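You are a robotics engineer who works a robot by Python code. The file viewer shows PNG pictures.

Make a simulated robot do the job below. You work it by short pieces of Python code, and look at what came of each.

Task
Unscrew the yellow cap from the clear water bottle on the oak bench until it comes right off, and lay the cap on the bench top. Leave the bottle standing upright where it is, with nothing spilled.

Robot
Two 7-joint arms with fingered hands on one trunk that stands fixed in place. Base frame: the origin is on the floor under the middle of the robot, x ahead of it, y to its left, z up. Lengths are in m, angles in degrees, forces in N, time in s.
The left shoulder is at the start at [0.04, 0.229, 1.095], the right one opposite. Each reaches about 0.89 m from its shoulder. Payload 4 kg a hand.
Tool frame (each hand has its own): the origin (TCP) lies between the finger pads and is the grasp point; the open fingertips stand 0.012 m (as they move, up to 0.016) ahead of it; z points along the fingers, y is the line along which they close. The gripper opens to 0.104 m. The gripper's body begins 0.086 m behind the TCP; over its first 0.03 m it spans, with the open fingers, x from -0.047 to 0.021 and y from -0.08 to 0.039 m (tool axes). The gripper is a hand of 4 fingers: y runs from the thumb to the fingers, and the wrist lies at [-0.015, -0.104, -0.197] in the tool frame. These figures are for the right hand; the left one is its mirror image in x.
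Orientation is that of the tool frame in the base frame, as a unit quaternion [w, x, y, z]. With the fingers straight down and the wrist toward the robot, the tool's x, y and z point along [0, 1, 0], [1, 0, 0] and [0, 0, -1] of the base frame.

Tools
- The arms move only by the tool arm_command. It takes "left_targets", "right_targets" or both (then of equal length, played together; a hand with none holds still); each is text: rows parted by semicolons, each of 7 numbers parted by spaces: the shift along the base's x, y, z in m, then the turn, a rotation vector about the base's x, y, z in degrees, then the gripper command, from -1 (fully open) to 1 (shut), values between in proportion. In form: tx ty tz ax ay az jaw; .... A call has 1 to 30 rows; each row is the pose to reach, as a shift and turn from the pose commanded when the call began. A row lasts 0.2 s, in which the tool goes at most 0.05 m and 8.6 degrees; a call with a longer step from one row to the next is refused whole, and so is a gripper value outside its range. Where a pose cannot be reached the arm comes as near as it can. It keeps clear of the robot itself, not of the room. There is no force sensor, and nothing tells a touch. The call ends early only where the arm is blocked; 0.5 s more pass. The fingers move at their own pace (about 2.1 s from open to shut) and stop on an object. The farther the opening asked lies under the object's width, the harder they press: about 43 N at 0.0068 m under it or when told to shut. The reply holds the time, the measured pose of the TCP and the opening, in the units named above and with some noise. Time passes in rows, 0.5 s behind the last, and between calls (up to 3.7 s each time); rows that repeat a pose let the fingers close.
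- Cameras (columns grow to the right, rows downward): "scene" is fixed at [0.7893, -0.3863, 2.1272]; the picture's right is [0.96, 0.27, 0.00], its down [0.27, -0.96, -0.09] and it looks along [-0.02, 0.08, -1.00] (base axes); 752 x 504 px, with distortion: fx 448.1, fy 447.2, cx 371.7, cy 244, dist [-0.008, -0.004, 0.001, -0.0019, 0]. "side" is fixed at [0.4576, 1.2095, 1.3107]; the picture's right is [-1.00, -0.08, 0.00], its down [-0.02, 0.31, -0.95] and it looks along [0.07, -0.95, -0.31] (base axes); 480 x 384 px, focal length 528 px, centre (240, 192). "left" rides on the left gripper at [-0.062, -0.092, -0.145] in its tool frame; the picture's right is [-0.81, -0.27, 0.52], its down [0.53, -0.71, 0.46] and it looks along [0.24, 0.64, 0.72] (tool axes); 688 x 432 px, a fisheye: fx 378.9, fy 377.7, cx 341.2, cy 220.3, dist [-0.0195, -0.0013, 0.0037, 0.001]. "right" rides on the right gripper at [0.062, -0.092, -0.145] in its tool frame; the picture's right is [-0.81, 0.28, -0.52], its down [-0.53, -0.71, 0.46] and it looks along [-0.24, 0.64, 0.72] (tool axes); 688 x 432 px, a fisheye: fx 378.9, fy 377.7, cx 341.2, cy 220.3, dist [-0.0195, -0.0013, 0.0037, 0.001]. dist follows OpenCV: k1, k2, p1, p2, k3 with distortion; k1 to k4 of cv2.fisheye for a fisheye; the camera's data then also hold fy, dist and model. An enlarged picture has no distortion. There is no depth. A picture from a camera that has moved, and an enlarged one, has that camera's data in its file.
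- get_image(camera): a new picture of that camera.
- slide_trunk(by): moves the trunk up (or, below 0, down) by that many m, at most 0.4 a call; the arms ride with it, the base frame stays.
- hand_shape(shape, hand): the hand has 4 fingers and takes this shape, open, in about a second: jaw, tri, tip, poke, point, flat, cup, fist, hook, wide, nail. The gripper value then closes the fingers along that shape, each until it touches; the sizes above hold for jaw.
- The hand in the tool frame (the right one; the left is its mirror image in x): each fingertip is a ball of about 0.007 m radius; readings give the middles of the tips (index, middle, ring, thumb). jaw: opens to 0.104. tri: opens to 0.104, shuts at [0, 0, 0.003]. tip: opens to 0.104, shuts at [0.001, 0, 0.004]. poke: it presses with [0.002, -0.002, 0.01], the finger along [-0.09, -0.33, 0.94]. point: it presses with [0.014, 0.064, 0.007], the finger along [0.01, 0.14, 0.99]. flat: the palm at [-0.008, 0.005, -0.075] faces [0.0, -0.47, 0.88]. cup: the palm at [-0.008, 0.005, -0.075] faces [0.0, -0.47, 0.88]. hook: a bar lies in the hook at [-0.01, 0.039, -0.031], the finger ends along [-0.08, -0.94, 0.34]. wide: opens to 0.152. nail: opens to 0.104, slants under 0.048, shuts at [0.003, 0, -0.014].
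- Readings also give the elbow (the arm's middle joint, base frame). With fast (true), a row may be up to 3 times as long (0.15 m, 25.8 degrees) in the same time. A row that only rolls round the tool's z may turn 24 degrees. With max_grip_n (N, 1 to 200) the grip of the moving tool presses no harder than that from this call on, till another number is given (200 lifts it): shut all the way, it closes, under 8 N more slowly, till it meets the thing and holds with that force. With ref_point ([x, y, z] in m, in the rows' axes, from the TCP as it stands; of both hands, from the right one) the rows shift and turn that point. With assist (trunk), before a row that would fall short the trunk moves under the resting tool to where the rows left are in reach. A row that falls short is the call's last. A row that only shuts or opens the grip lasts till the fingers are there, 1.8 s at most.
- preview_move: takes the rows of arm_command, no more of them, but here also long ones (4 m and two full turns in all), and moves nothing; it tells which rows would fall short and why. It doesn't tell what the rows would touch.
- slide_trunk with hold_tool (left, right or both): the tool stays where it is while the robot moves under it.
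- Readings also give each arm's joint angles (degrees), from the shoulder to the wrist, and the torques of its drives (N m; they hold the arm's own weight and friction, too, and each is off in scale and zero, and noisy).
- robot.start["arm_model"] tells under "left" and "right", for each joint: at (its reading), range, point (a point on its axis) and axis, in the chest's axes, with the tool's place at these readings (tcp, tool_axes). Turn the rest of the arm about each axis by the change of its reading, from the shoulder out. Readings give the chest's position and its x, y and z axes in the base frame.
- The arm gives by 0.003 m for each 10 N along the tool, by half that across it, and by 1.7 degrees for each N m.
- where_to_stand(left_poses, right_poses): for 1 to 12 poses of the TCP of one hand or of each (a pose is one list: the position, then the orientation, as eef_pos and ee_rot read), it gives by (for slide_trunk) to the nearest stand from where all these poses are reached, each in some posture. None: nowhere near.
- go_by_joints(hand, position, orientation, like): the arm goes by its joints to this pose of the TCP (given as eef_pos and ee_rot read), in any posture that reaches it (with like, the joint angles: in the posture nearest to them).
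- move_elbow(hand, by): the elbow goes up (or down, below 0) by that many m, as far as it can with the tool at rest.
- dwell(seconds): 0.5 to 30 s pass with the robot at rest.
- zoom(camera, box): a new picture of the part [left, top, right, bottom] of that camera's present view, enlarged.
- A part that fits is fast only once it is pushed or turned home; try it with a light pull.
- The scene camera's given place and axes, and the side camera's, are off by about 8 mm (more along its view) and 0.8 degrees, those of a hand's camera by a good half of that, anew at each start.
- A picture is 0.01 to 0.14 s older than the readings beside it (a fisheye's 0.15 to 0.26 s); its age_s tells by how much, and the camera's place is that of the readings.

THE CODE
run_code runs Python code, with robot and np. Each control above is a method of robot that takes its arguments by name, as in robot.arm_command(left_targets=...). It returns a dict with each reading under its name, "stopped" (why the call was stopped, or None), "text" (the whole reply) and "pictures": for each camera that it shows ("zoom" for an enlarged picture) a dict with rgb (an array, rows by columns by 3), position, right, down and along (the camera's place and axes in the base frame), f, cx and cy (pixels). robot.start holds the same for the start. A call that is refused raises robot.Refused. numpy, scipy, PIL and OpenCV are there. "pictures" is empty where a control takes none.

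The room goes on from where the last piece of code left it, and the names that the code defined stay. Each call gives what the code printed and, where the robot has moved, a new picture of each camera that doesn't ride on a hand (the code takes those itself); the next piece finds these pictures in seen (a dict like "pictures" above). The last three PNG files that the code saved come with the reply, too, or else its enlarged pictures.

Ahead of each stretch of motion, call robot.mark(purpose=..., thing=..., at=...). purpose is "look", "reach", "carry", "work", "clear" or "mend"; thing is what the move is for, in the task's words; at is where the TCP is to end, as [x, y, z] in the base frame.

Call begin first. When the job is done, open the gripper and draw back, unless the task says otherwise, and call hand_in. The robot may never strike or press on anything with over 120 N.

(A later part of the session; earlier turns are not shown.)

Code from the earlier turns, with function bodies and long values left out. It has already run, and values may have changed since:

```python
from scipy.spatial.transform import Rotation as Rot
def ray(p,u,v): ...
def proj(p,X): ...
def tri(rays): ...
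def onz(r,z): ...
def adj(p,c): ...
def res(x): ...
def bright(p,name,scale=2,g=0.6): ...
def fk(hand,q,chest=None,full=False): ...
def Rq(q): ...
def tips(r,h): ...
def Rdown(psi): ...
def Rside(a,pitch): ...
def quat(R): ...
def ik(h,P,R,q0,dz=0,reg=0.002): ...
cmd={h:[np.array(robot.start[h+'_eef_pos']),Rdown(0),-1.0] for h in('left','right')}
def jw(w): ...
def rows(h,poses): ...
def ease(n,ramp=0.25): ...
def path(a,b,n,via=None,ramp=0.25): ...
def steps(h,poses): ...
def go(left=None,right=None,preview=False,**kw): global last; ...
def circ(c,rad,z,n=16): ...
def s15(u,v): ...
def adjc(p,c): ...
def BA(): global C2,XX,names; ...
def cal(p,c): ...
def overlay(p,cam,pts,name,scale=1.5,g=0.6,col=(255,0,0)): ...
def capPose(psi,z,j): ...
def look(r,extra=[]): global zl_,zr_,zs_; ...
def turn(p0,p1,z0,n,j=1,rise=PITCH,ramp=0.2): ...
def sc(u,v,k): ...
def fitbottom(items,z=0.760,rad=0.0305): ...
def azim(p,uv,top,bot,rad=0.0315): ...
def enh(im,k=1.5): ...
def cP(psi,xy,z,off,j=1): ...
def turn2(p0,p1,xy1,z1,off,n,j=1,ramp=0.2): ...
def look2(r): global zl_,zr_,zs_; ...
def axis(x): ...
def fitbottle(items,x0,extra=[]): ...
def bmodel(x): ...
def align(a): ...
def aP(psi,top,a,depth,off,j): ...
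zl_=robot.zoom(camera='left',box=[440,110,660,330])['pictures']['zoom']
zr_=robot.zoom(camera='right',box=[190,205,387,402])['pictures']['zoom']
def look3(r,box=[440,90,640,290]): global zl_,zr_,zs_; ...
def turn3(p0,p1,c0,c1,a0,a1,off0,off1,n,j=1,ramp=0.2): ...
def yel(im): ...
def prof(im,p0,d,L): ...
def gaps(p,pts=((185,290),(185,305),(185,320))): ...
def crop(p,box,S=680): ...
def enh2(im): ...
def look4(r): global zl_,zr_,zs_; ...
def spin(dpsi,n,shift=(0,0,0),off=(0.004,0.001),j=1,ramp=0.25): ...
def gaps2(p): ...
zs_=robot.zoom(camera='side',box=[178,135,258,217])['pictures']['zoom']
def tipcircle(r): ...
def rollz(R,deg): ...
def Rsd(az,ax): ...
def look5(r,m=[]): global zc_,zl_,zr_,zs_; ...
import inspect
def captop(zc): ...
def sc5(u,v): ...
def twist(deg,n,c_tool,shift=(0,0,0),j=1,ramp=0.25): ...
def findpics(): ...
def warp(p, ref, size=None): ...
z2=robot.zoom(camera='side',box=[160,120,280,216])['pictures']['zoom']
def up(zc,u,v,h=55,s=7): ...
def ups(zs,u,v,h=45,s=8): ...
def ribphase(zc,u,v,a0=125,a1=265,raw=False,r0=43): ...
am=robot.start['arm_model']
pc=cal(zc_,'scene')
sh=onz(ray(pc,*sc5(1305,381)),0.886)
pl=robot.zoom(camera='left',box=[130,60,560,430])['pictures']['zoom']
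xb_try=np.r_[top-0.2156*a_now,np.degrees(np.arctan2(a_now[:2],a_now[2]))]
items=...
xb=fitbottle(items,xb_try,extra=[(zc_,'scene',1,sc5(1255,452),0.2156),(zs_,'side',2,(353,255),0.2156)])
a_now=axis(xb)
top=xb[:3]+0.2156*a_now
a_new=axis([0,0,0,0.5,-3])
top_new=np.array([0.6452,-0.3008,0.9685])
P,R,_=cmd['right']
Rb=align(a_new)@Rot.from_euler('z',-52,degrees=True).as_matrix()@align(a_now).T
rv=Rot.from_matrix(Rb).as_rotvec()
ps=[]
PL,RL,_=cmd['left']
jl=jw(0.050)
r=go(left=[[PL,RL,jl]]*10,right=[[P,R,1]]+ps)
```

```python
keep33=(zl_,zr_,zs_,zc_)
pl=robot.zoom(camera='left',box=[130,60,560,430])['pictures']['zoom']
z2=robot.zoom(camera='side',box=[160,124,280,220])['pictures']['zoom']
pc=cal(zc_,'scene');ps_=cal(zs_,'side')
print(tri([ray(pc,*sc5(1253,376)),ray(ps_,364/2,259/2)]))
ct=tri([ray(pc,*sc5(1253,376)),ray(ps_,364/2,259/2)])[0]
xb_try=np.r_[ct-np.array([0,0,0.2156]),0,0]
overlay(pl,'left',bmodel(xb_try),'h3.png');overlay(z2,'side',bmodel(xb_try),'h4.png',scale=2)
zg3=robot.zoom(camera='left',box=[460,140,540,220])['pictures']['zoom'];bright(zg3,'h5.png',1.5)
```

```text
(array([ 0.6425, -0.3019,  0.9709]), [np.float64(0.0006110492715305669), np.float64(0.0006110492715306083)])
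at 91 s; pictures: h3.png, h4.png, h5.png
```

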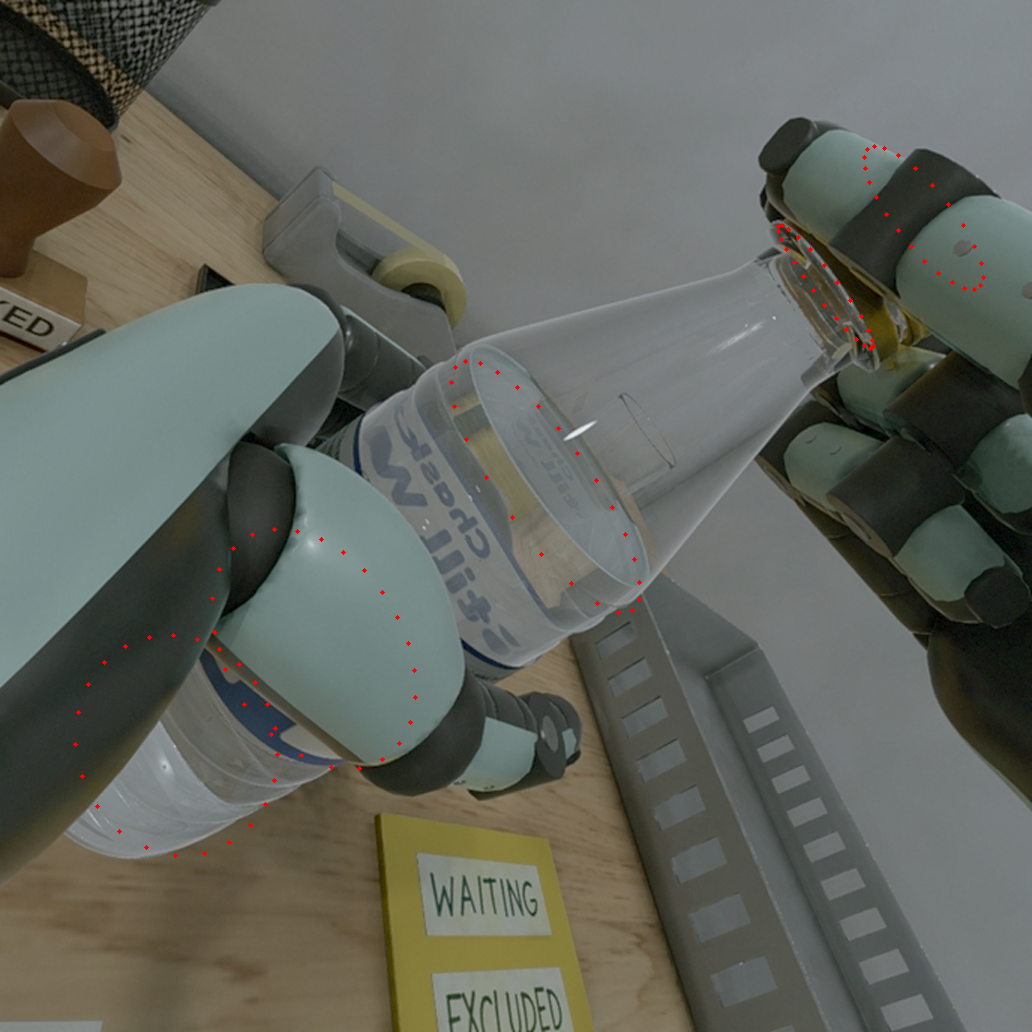

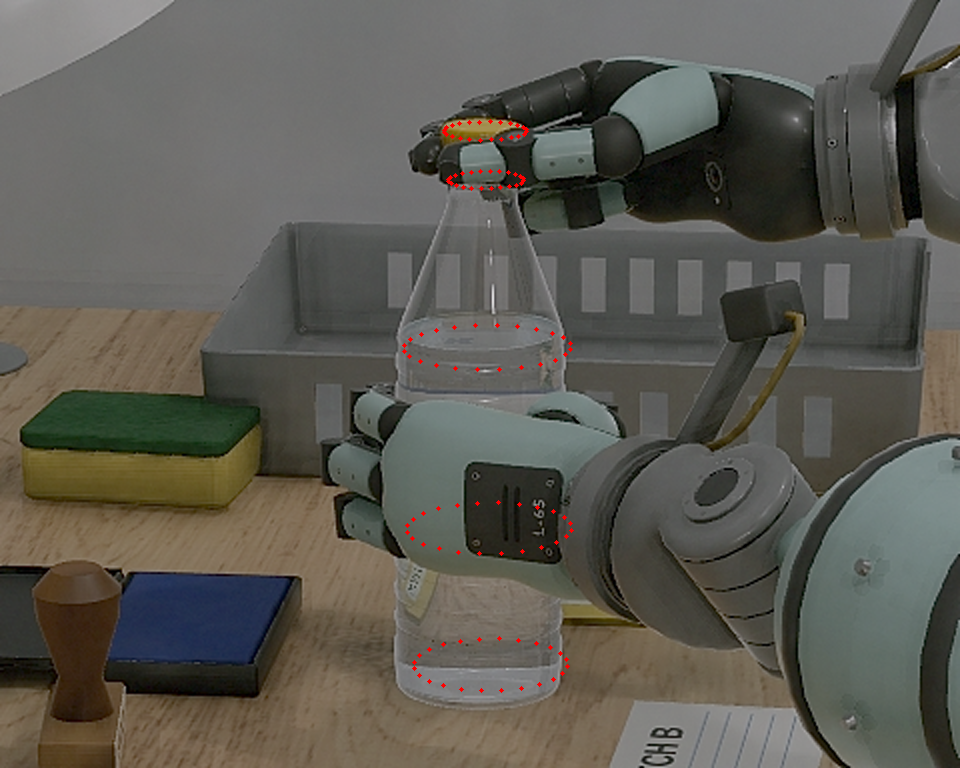

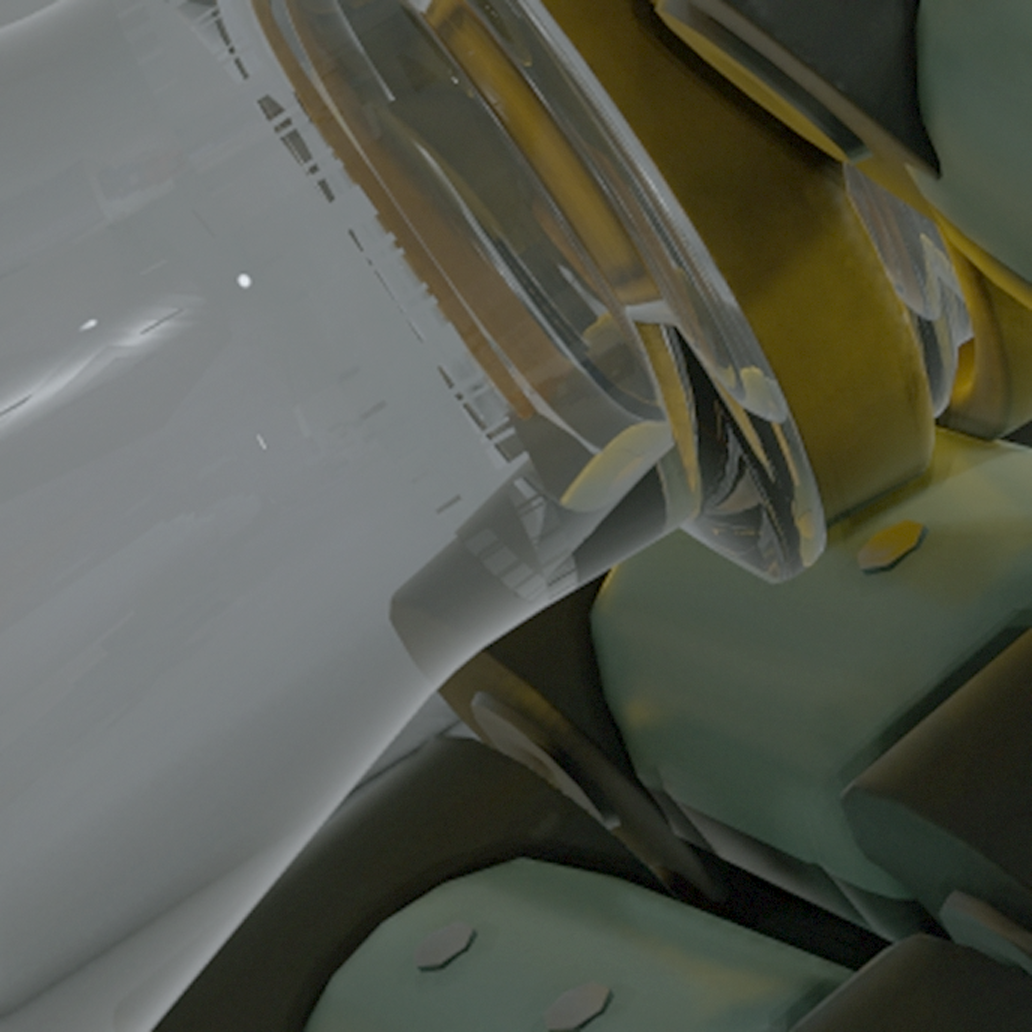

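```python
P,R,_=cmd['right'];PL,RL,jl=cmd['left']
d=np.array([0.002,0.004,-0.004])
robot.mark(purpose='mend',thing='water bottle',at=[float(v) for v in P+d])
r=go(left=[[PL,RL,jl],[PL,RL,1],[PL,RL,1]],right=[[P+0.5*d,R,1],[P+d,R,1],[P+d,R,1]],max_grip_n=36)
print(r['stopped'],r['right_fingertips'],r['right_grip_width'],r['left_fingertips'],r['left_grip_width'],r['t'])
look5(r)
pl=robot.zoom(camera='left',box=[130,60,560,430])['pictures']['zoom'];bright(pl,'b.png',1.5)
```

```text
None [[0.0025, 0.0136, 0.0016], [-0.008, -0.0016, -0.0614], [-0.0253, -0.0041, -0.0657], [0.0004, -0.0059, 0.0]] 0.0195 [[-0.0064, 0.0312, 0.0043], [0.0109, 0.0195, 0.0037], [0.0284, 0.0279, 0.0], [-0.0001, -0.0285, 0.0033]] 0.0382 92.4
left err [-0.1455 -0.1241  0.1549] [-0.0003  0.0009  0.001 ]
right err [ 0.0095  0.259  -0.0557] [-0.0009 -0.0008  0.0004]
at 92 s; pictures: scene, side, a.png, c.png, b.png
```

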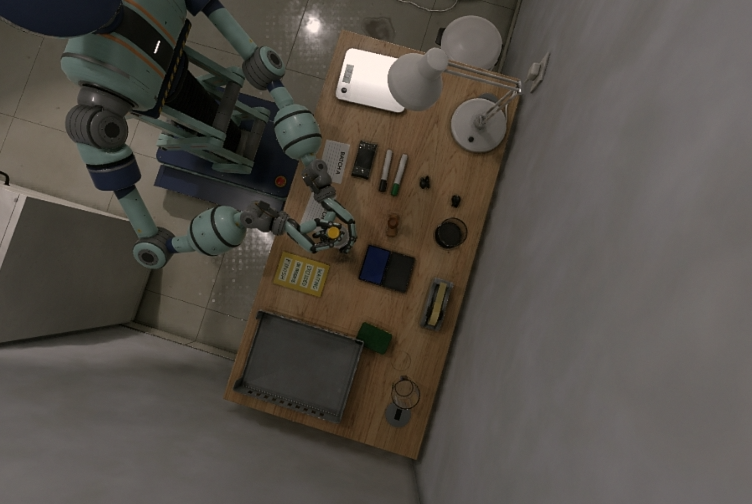

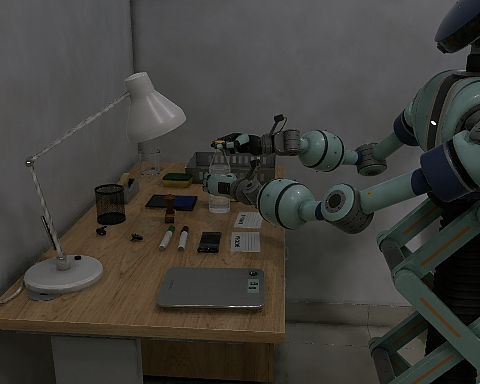

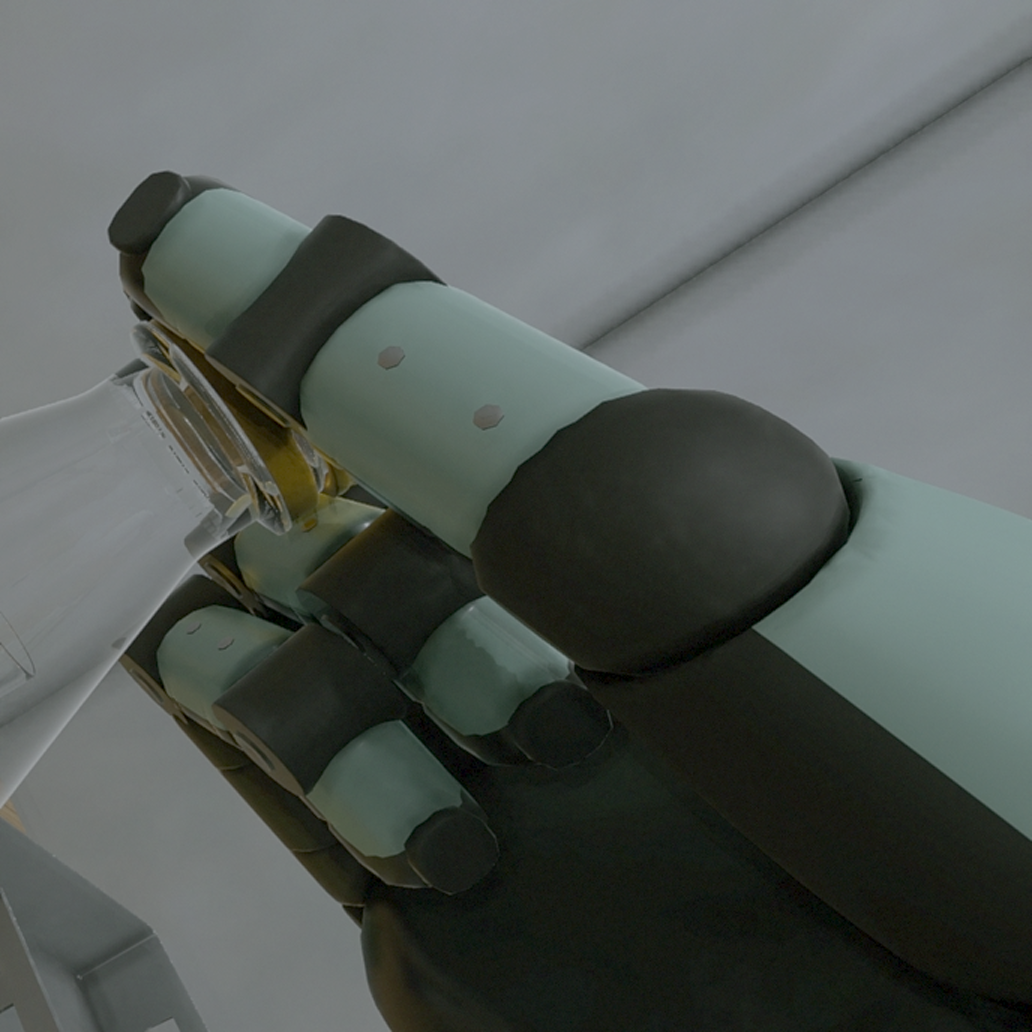

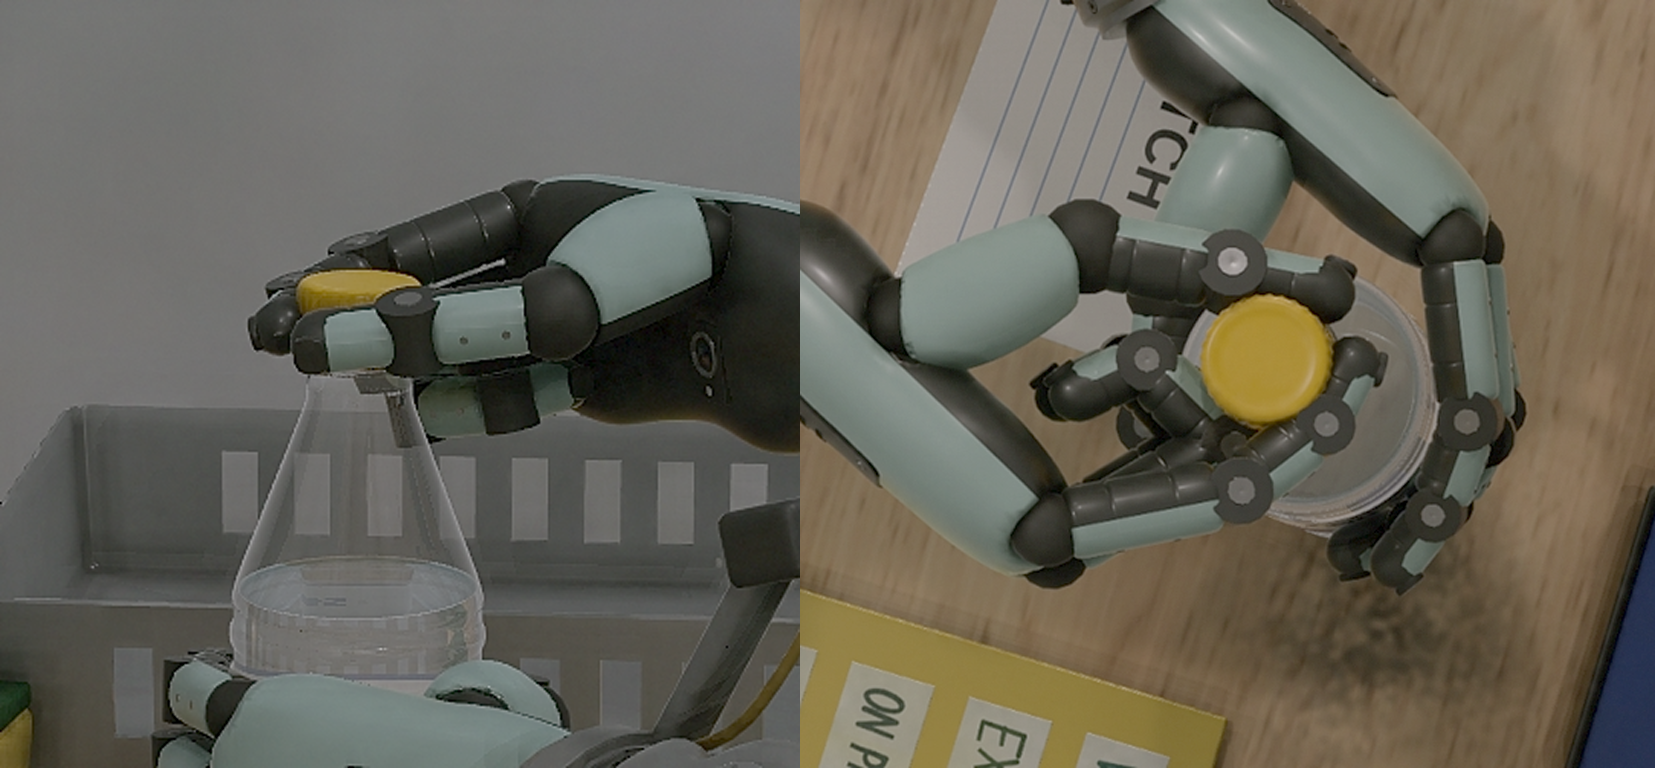

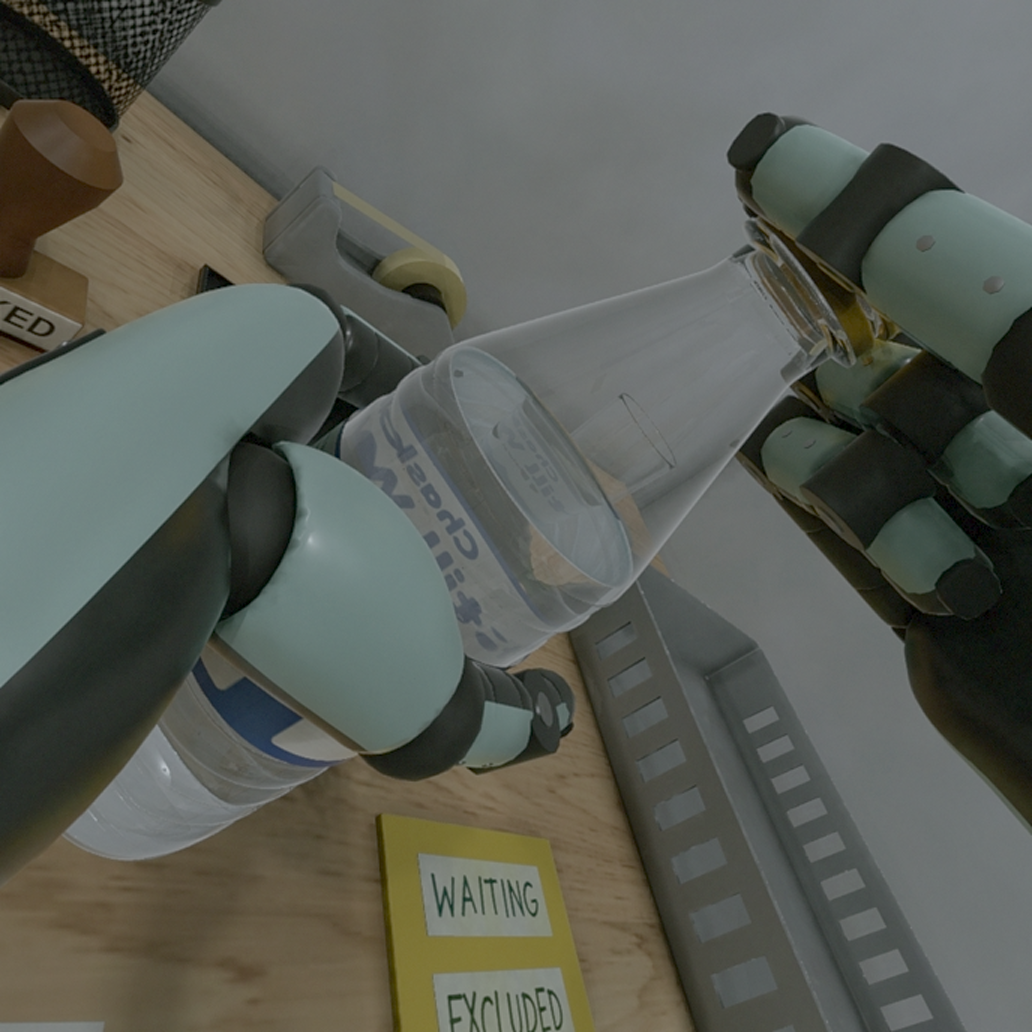

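```python
g=robot.get_image(camera='side');print(g['text'][:900])
look5(r)
pl=robot.zoom(camera='left',box=[130,60,560,430])['pictures']['zoom'];bright(pl,'b.png',1.5)
```

```text
taken
left err [-0.1455 -0.1241  0.1549] [-0.0003  0.0009  0.001 ]
right err [ 0.0095  0.259  -0.0557] [-0.0009 -0.0008  0.0004]
at 92 s; pictures: a.png, c.png, b.png
```

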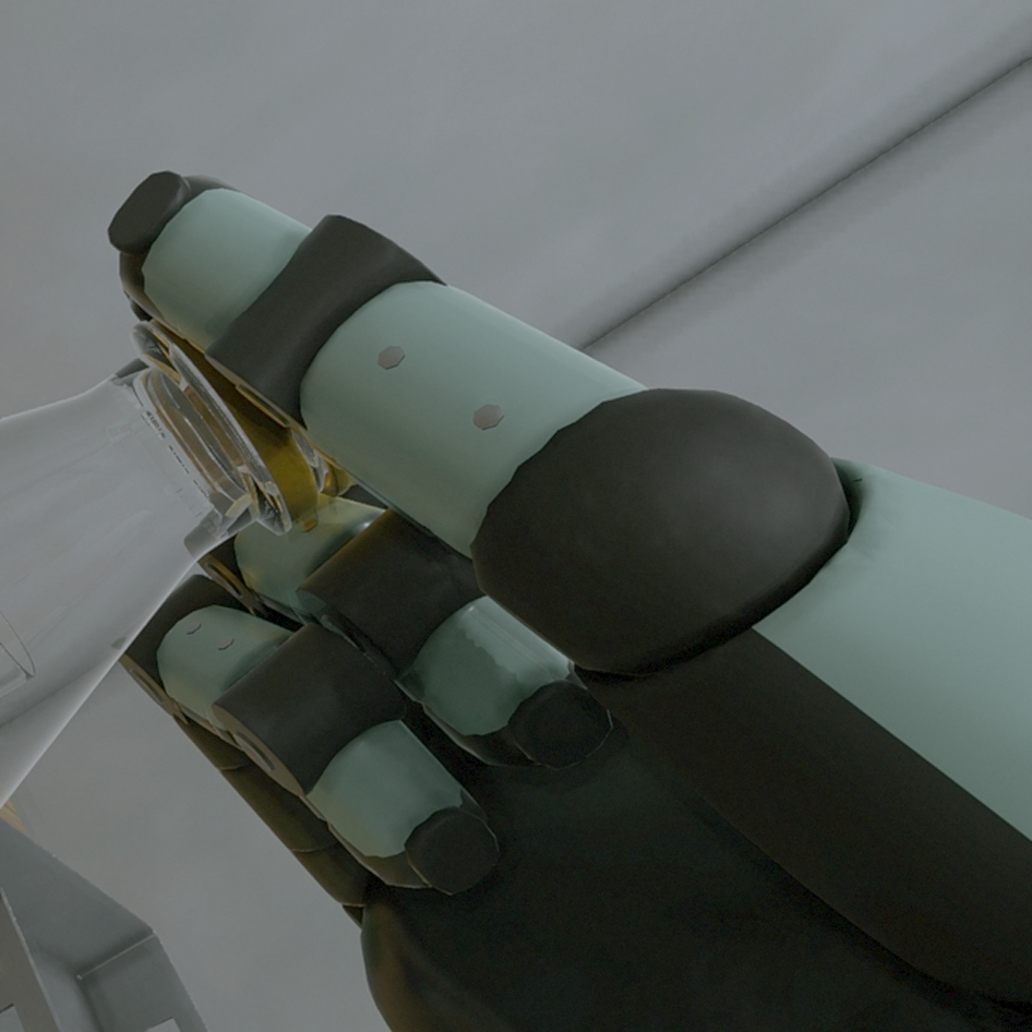

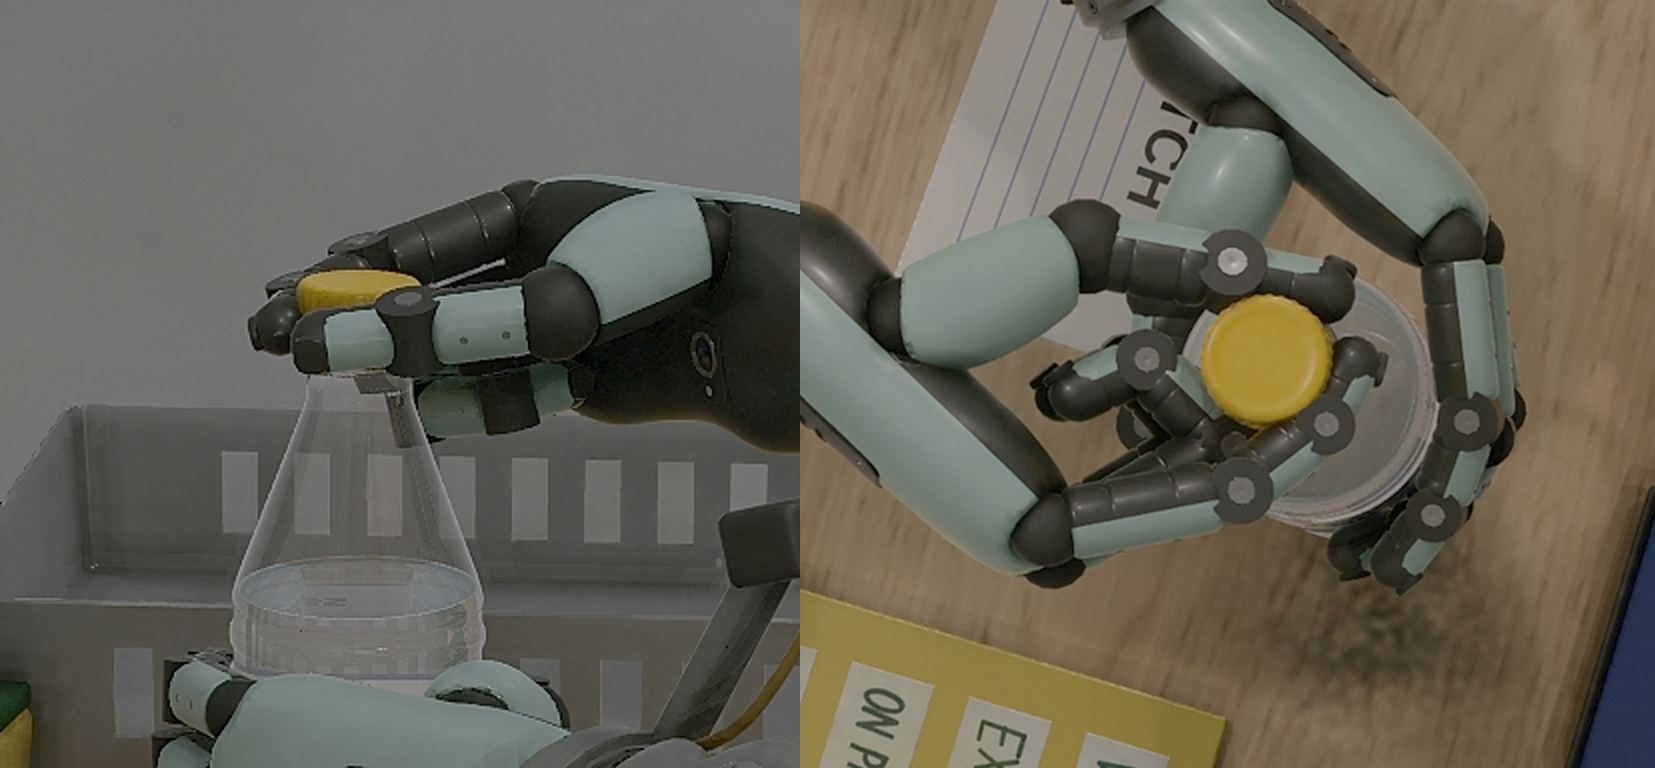

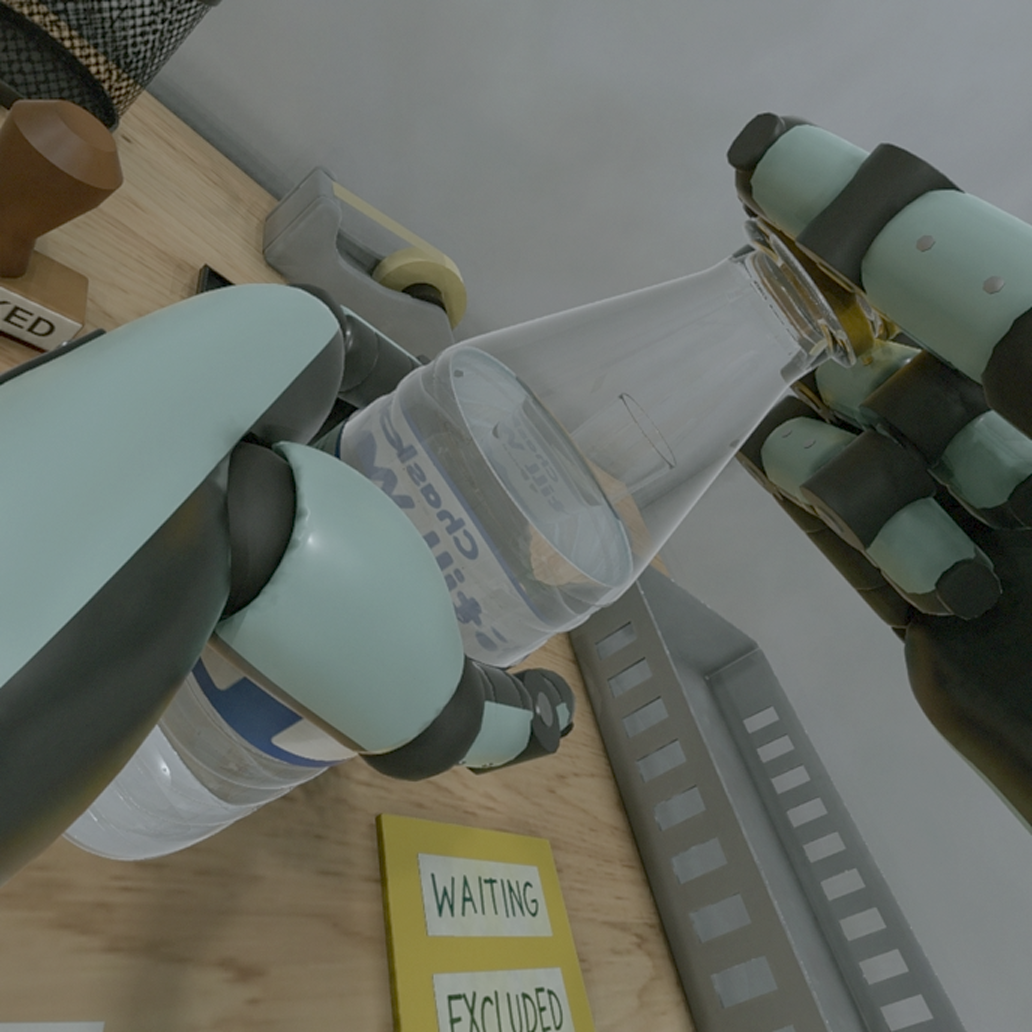

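```python
pc=cal(zc_,'scene');ps_=cal(zs_,'side')
ct=tri([ray(pc,*sc5(1264,360)),ray(ps_,358/2,278/2)])[0];print(ct)
P,R,_=cmd['right']
cm=np.r_[ct[:2],0.9595];ctool=R.T@(cm-P);print(ctool)
print('pitch',np.degrees(np.arcsin(-R[2,2])),'roll(y up)',np.degrees(np.arcsin(R[2,1])),'az',np.degrees(np.arctan2(R[1,2],R[0,2])))
# pitch down: z toward -x  => rotation about -y ; y side up: y toward +x => rotation about -z
R2=R@Rot.from_rotvec(np.radians([0,-4,-3])).as_matrix()
P2=cm-R2@ctool+np.array([0,0,0.0035])
print('pitch',np.degrees(np.arcsin(-R2[2,2])),'roll',np.degrees(np.arcsin(R2[2,1])))
j=jw(0.034)
robot.mark(purpose='reach',thing='yellow cap',at=[float(v) for v in P2])
r=go(right=[[P,R,j]]+path([P,R,j],[P2,R2,j],2),max_grip_n=200)
print(r['stopped'],r['right_fingertips'],r['right_grip_width'],r['left_fingertips'],r['left_grip_width'],r['t'])
look5(r)
```

```text
[ 0.6434 -0.2973  0.9672]
[ 0.003   0.0045 -0.0176]
pitch 6.278217606751527 roll(y up) -1.3823824662958286 az 35.25030611762477
pitch 10.277753048985595 roll 1.5857502022994978
None [[0.0001, 0.0292, 0.0042], [-0.009, -0.0038, -0.0429], [-0.0257, -0.0069, -0.0563], [0.0003, -0.0257, 0.0033]] 0.0354 [[-0.0052, 0.0216, 0.0022], [0.0122, 0.0135, 0.0016], [0.0267, 0.019, -0.0011], [-0.0037, -0.0171, 0.0006]] 0.0318 94.3
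left err [-0.4551  0.6198  0.0283] [-0.0012  0.0011  0.0019]
right err [ 0.1822  0.2394 -0.2165] [-0.0024 -0.0002 -0.0026]
at 94 s; pictures: scene, side, a.png, b.png, c.png
```

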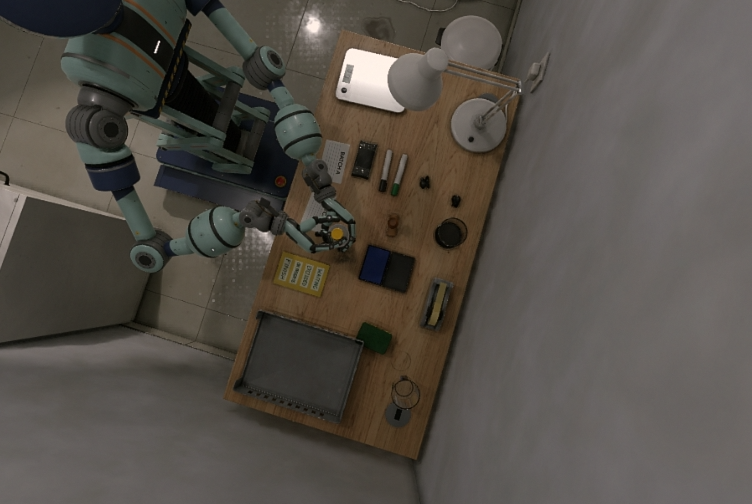

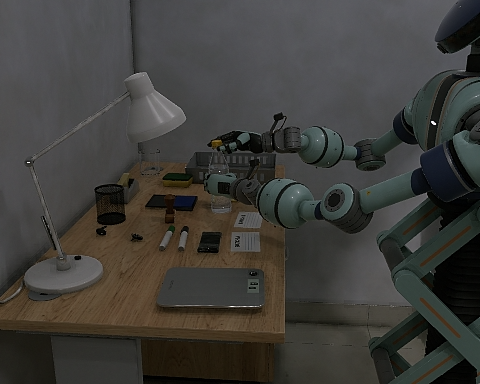

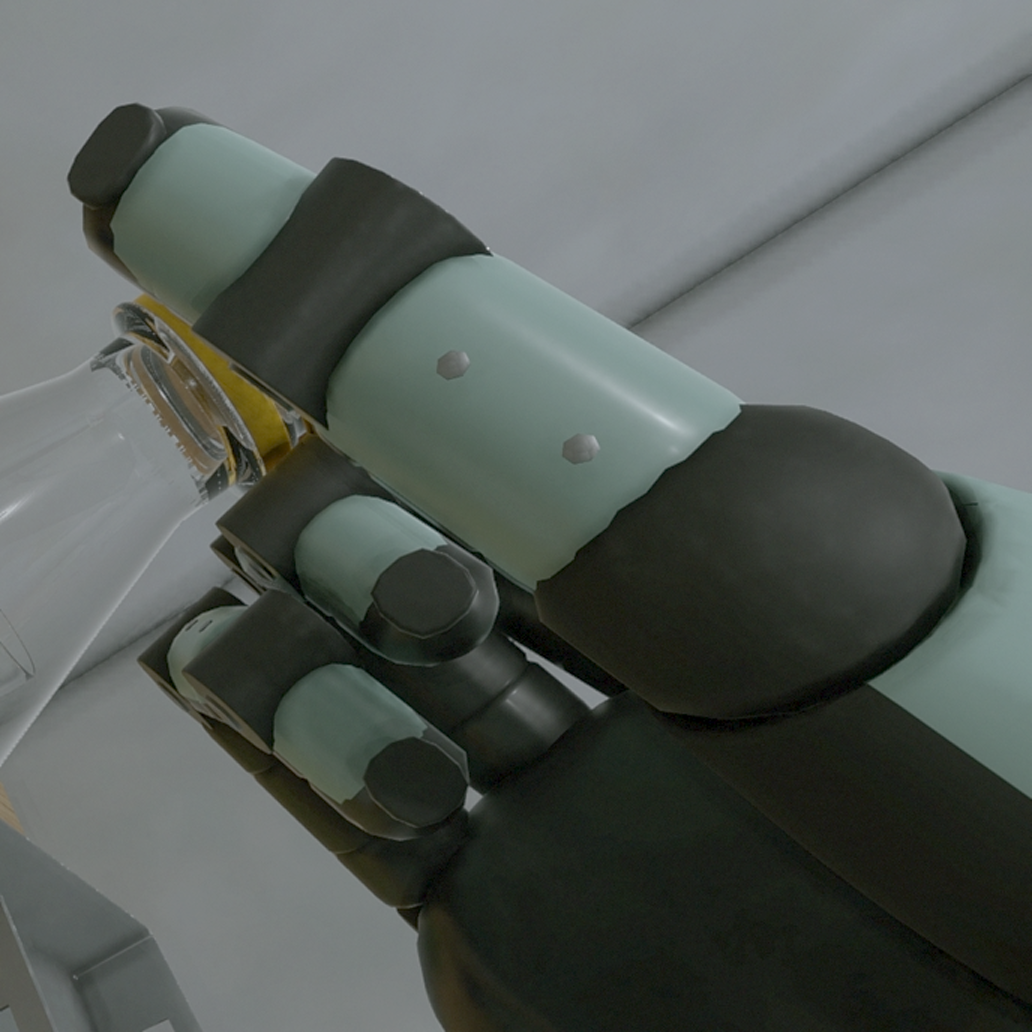

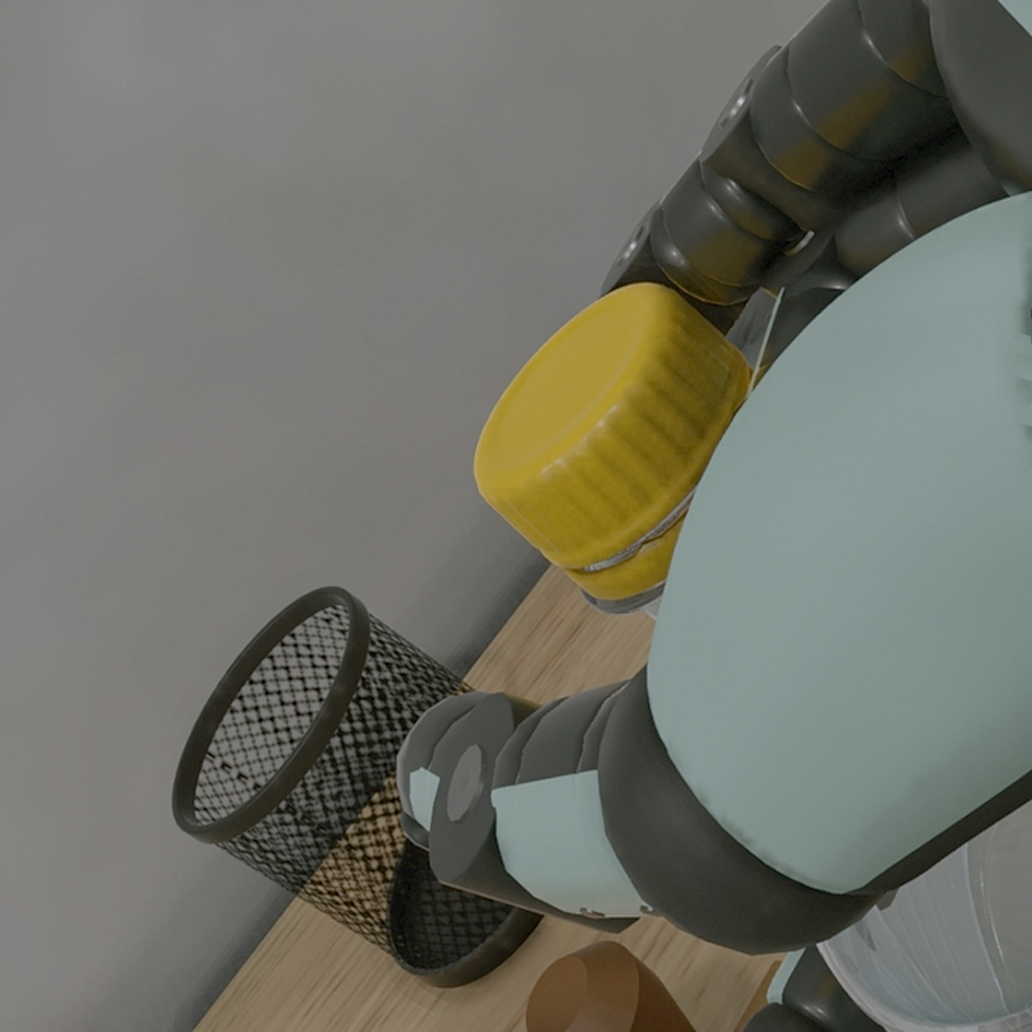

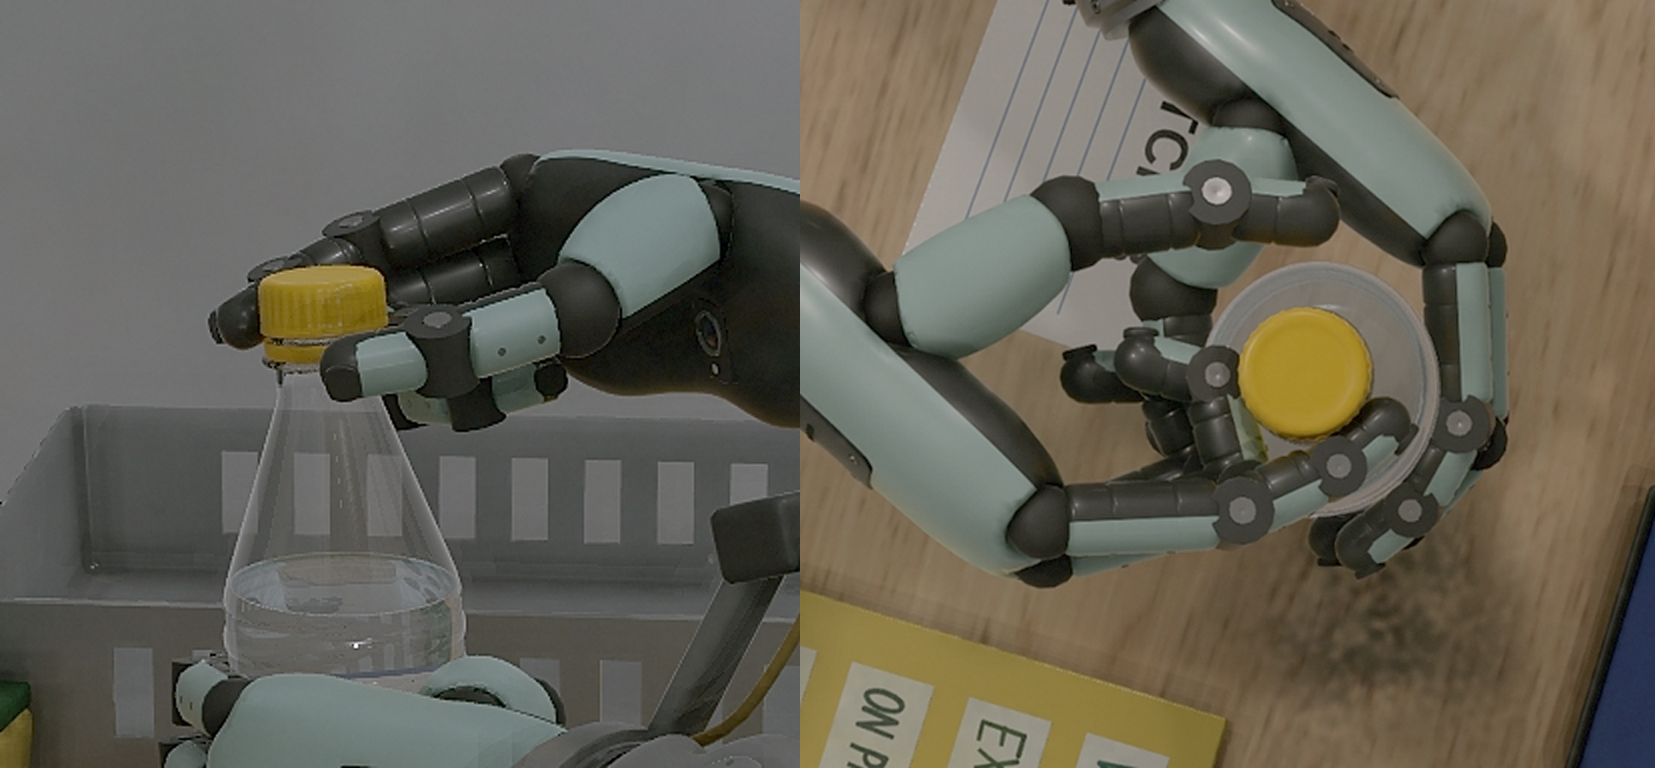

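```python
pc=cal(zc_,'scene');ps_=cal(zs_,'side');plc=cal(zl_,'left');prc=cal(zr_,'right')
def S(u,v): return ray(pc,*sc5(u,v))
def D(u,v): return ray(ps_,u/2,v/2)
def L(u,v): return ray(plc,u/1.5,v/1.5)
ct,e=tri([S(1306,370),D(322,276)]);print('cap top',ct,e)
P,R,_=cmd['right']
for nm,rs in(('thumb IP top',[S(1217,188),D(437,318)]),('idx DIP top',[S(1338,466),D(270,267)]),('idx PIP top',[S(1243,511),D(350,222)]),('idx tip',[S(1385,423),D(238,320)]),('thumb tip',[S(1310,217),D(345,368)])):
    X,e=tri(rs);print(nm,X,'rel cap top',(X-ct)*1000,'tool',R.T@(X-P)*1000,np.round(e,4))
o,d=S(1215,375)
X,e=tri([(o-0.016*R[:,0],d),L(255,570)]);X=X+0.008*R[:,0];print('mid DIP centre',(X-ct)*1000,R.T@(X-P)*1000,e)
print('cap tool',R.T@(ct-P)*1000)
print(r['right_eef_pos'],P)
zz_=robot.zoom(camera='side',box=[195,130,255,178])['pictures']['zoom'];bright(zz_,'h6.png',2.5)
```

```text
cap top [ 0.6529 -0.2968  0.9675] [np.float64(4.339969810693168e-05), np.float64(4.339969810685014e-05)]
thumb IP top [ 0.6204 -0.2614  0.9659] rel cap top [-32.5121  35.4001  -1.6104] tool [  7.3788 -37.9467 -16.2758] [0.0004 0.0004]
idx DIP top [ 0.6674 -0.316   0.9653] rel cap top [ 14.4875 -19.2044  -2.2145] tool [ 5.994  33.7596 -9.4019] [0.0009 0.0009]
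idx PIP top [ 0.6497 -0.3329  0.9733] rel cap top [ -3.1721 -36.1037   5.8216] tool [  9.485   37.471  -34.6222] [0.0005 0.0005]
idx tip [ 0.6738 -0.3025  0.9548] rel cap top [ 20.9428  -5.6689 -12.6795] tool [-1.7596 26.2089  5.3381] [0.0007 0.0007]
thumb tip [ 0.6422 -0.2604  0.9534] rel cap top [-10.685   36.4172 -14.0593] tool [ -1.9124 -26.4391   4.0634] [0.0007 0.0007]
mid DIP centre [-22.5495  -7.3062 -19.8232] [-14.6212   2.0781 -29.2679] [np.float64(0.00021254984888988777), np.float64(0.0002125498488899743)]
cap tool [  8.7145   9.7823 -10.5354]
[0.6522, -0.2842, 0.9542] [ 0.6546 -0.284   0.9568]
at 94 s; pictures: h6.png
```

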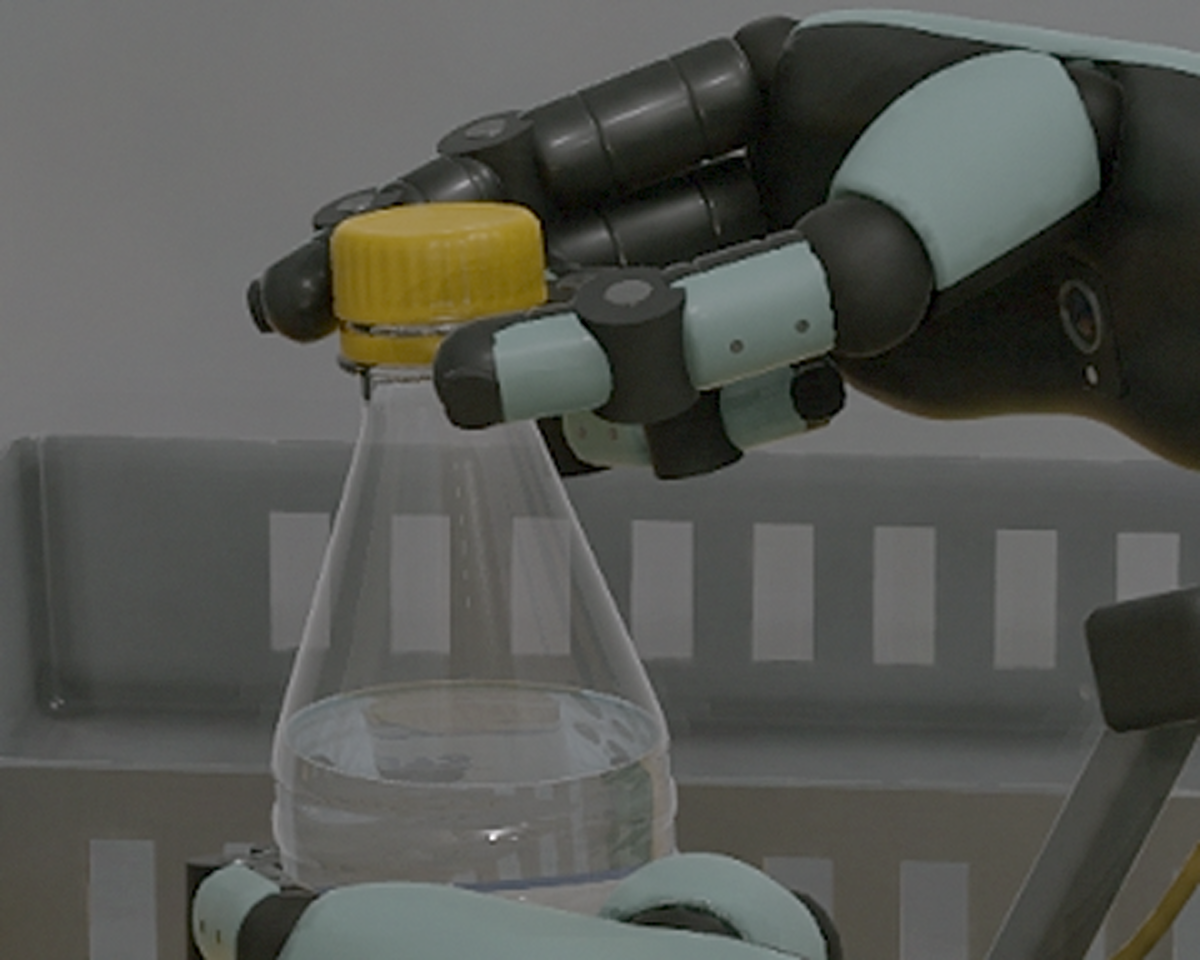

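```python
P,R,j=cmd['right']
P2=P+np.array([0.001,-0.0015,0.0048])
robot.mark(purpose='reach',thing='yellow cap',at=[float(v) for v in P2])
r=go(right=[[(P+P2)/2,R,j],[P2,R,j],[P2,R,j],[P2,R,1]],max_grip_n=200)
print(r['stopped'],r['right_fingertips'],r['right_grip_width'],r['left_fingertips'],r['left_grip_width'],r['t'])
look5(r)
```

```text
None [[0.0025, 0.0145, 0.0019], [-0.01, 0.0026, -0.055], [-0.0252, -0.0076, -0.062], [0.0019, -0.0082, 0.0011]] 0.0198 [[-0.0053, 0.0207, 0.001], [0.0109, 0.0139, 0.0021], [0.0274, 0.0199, -0.0006], [0.0007, -0.0164, -0.0008]] 0.0313 96.8
left err [-0.5668  0.2901 -0.3361] [-0.0014  0.0004  0.0012]
right err [-0.1333  0.2513  0.1877] [-0.0027 -0.0002 -0.0012]
at 97 s; pictures: scene, side, a.png, b.png, c.png
```

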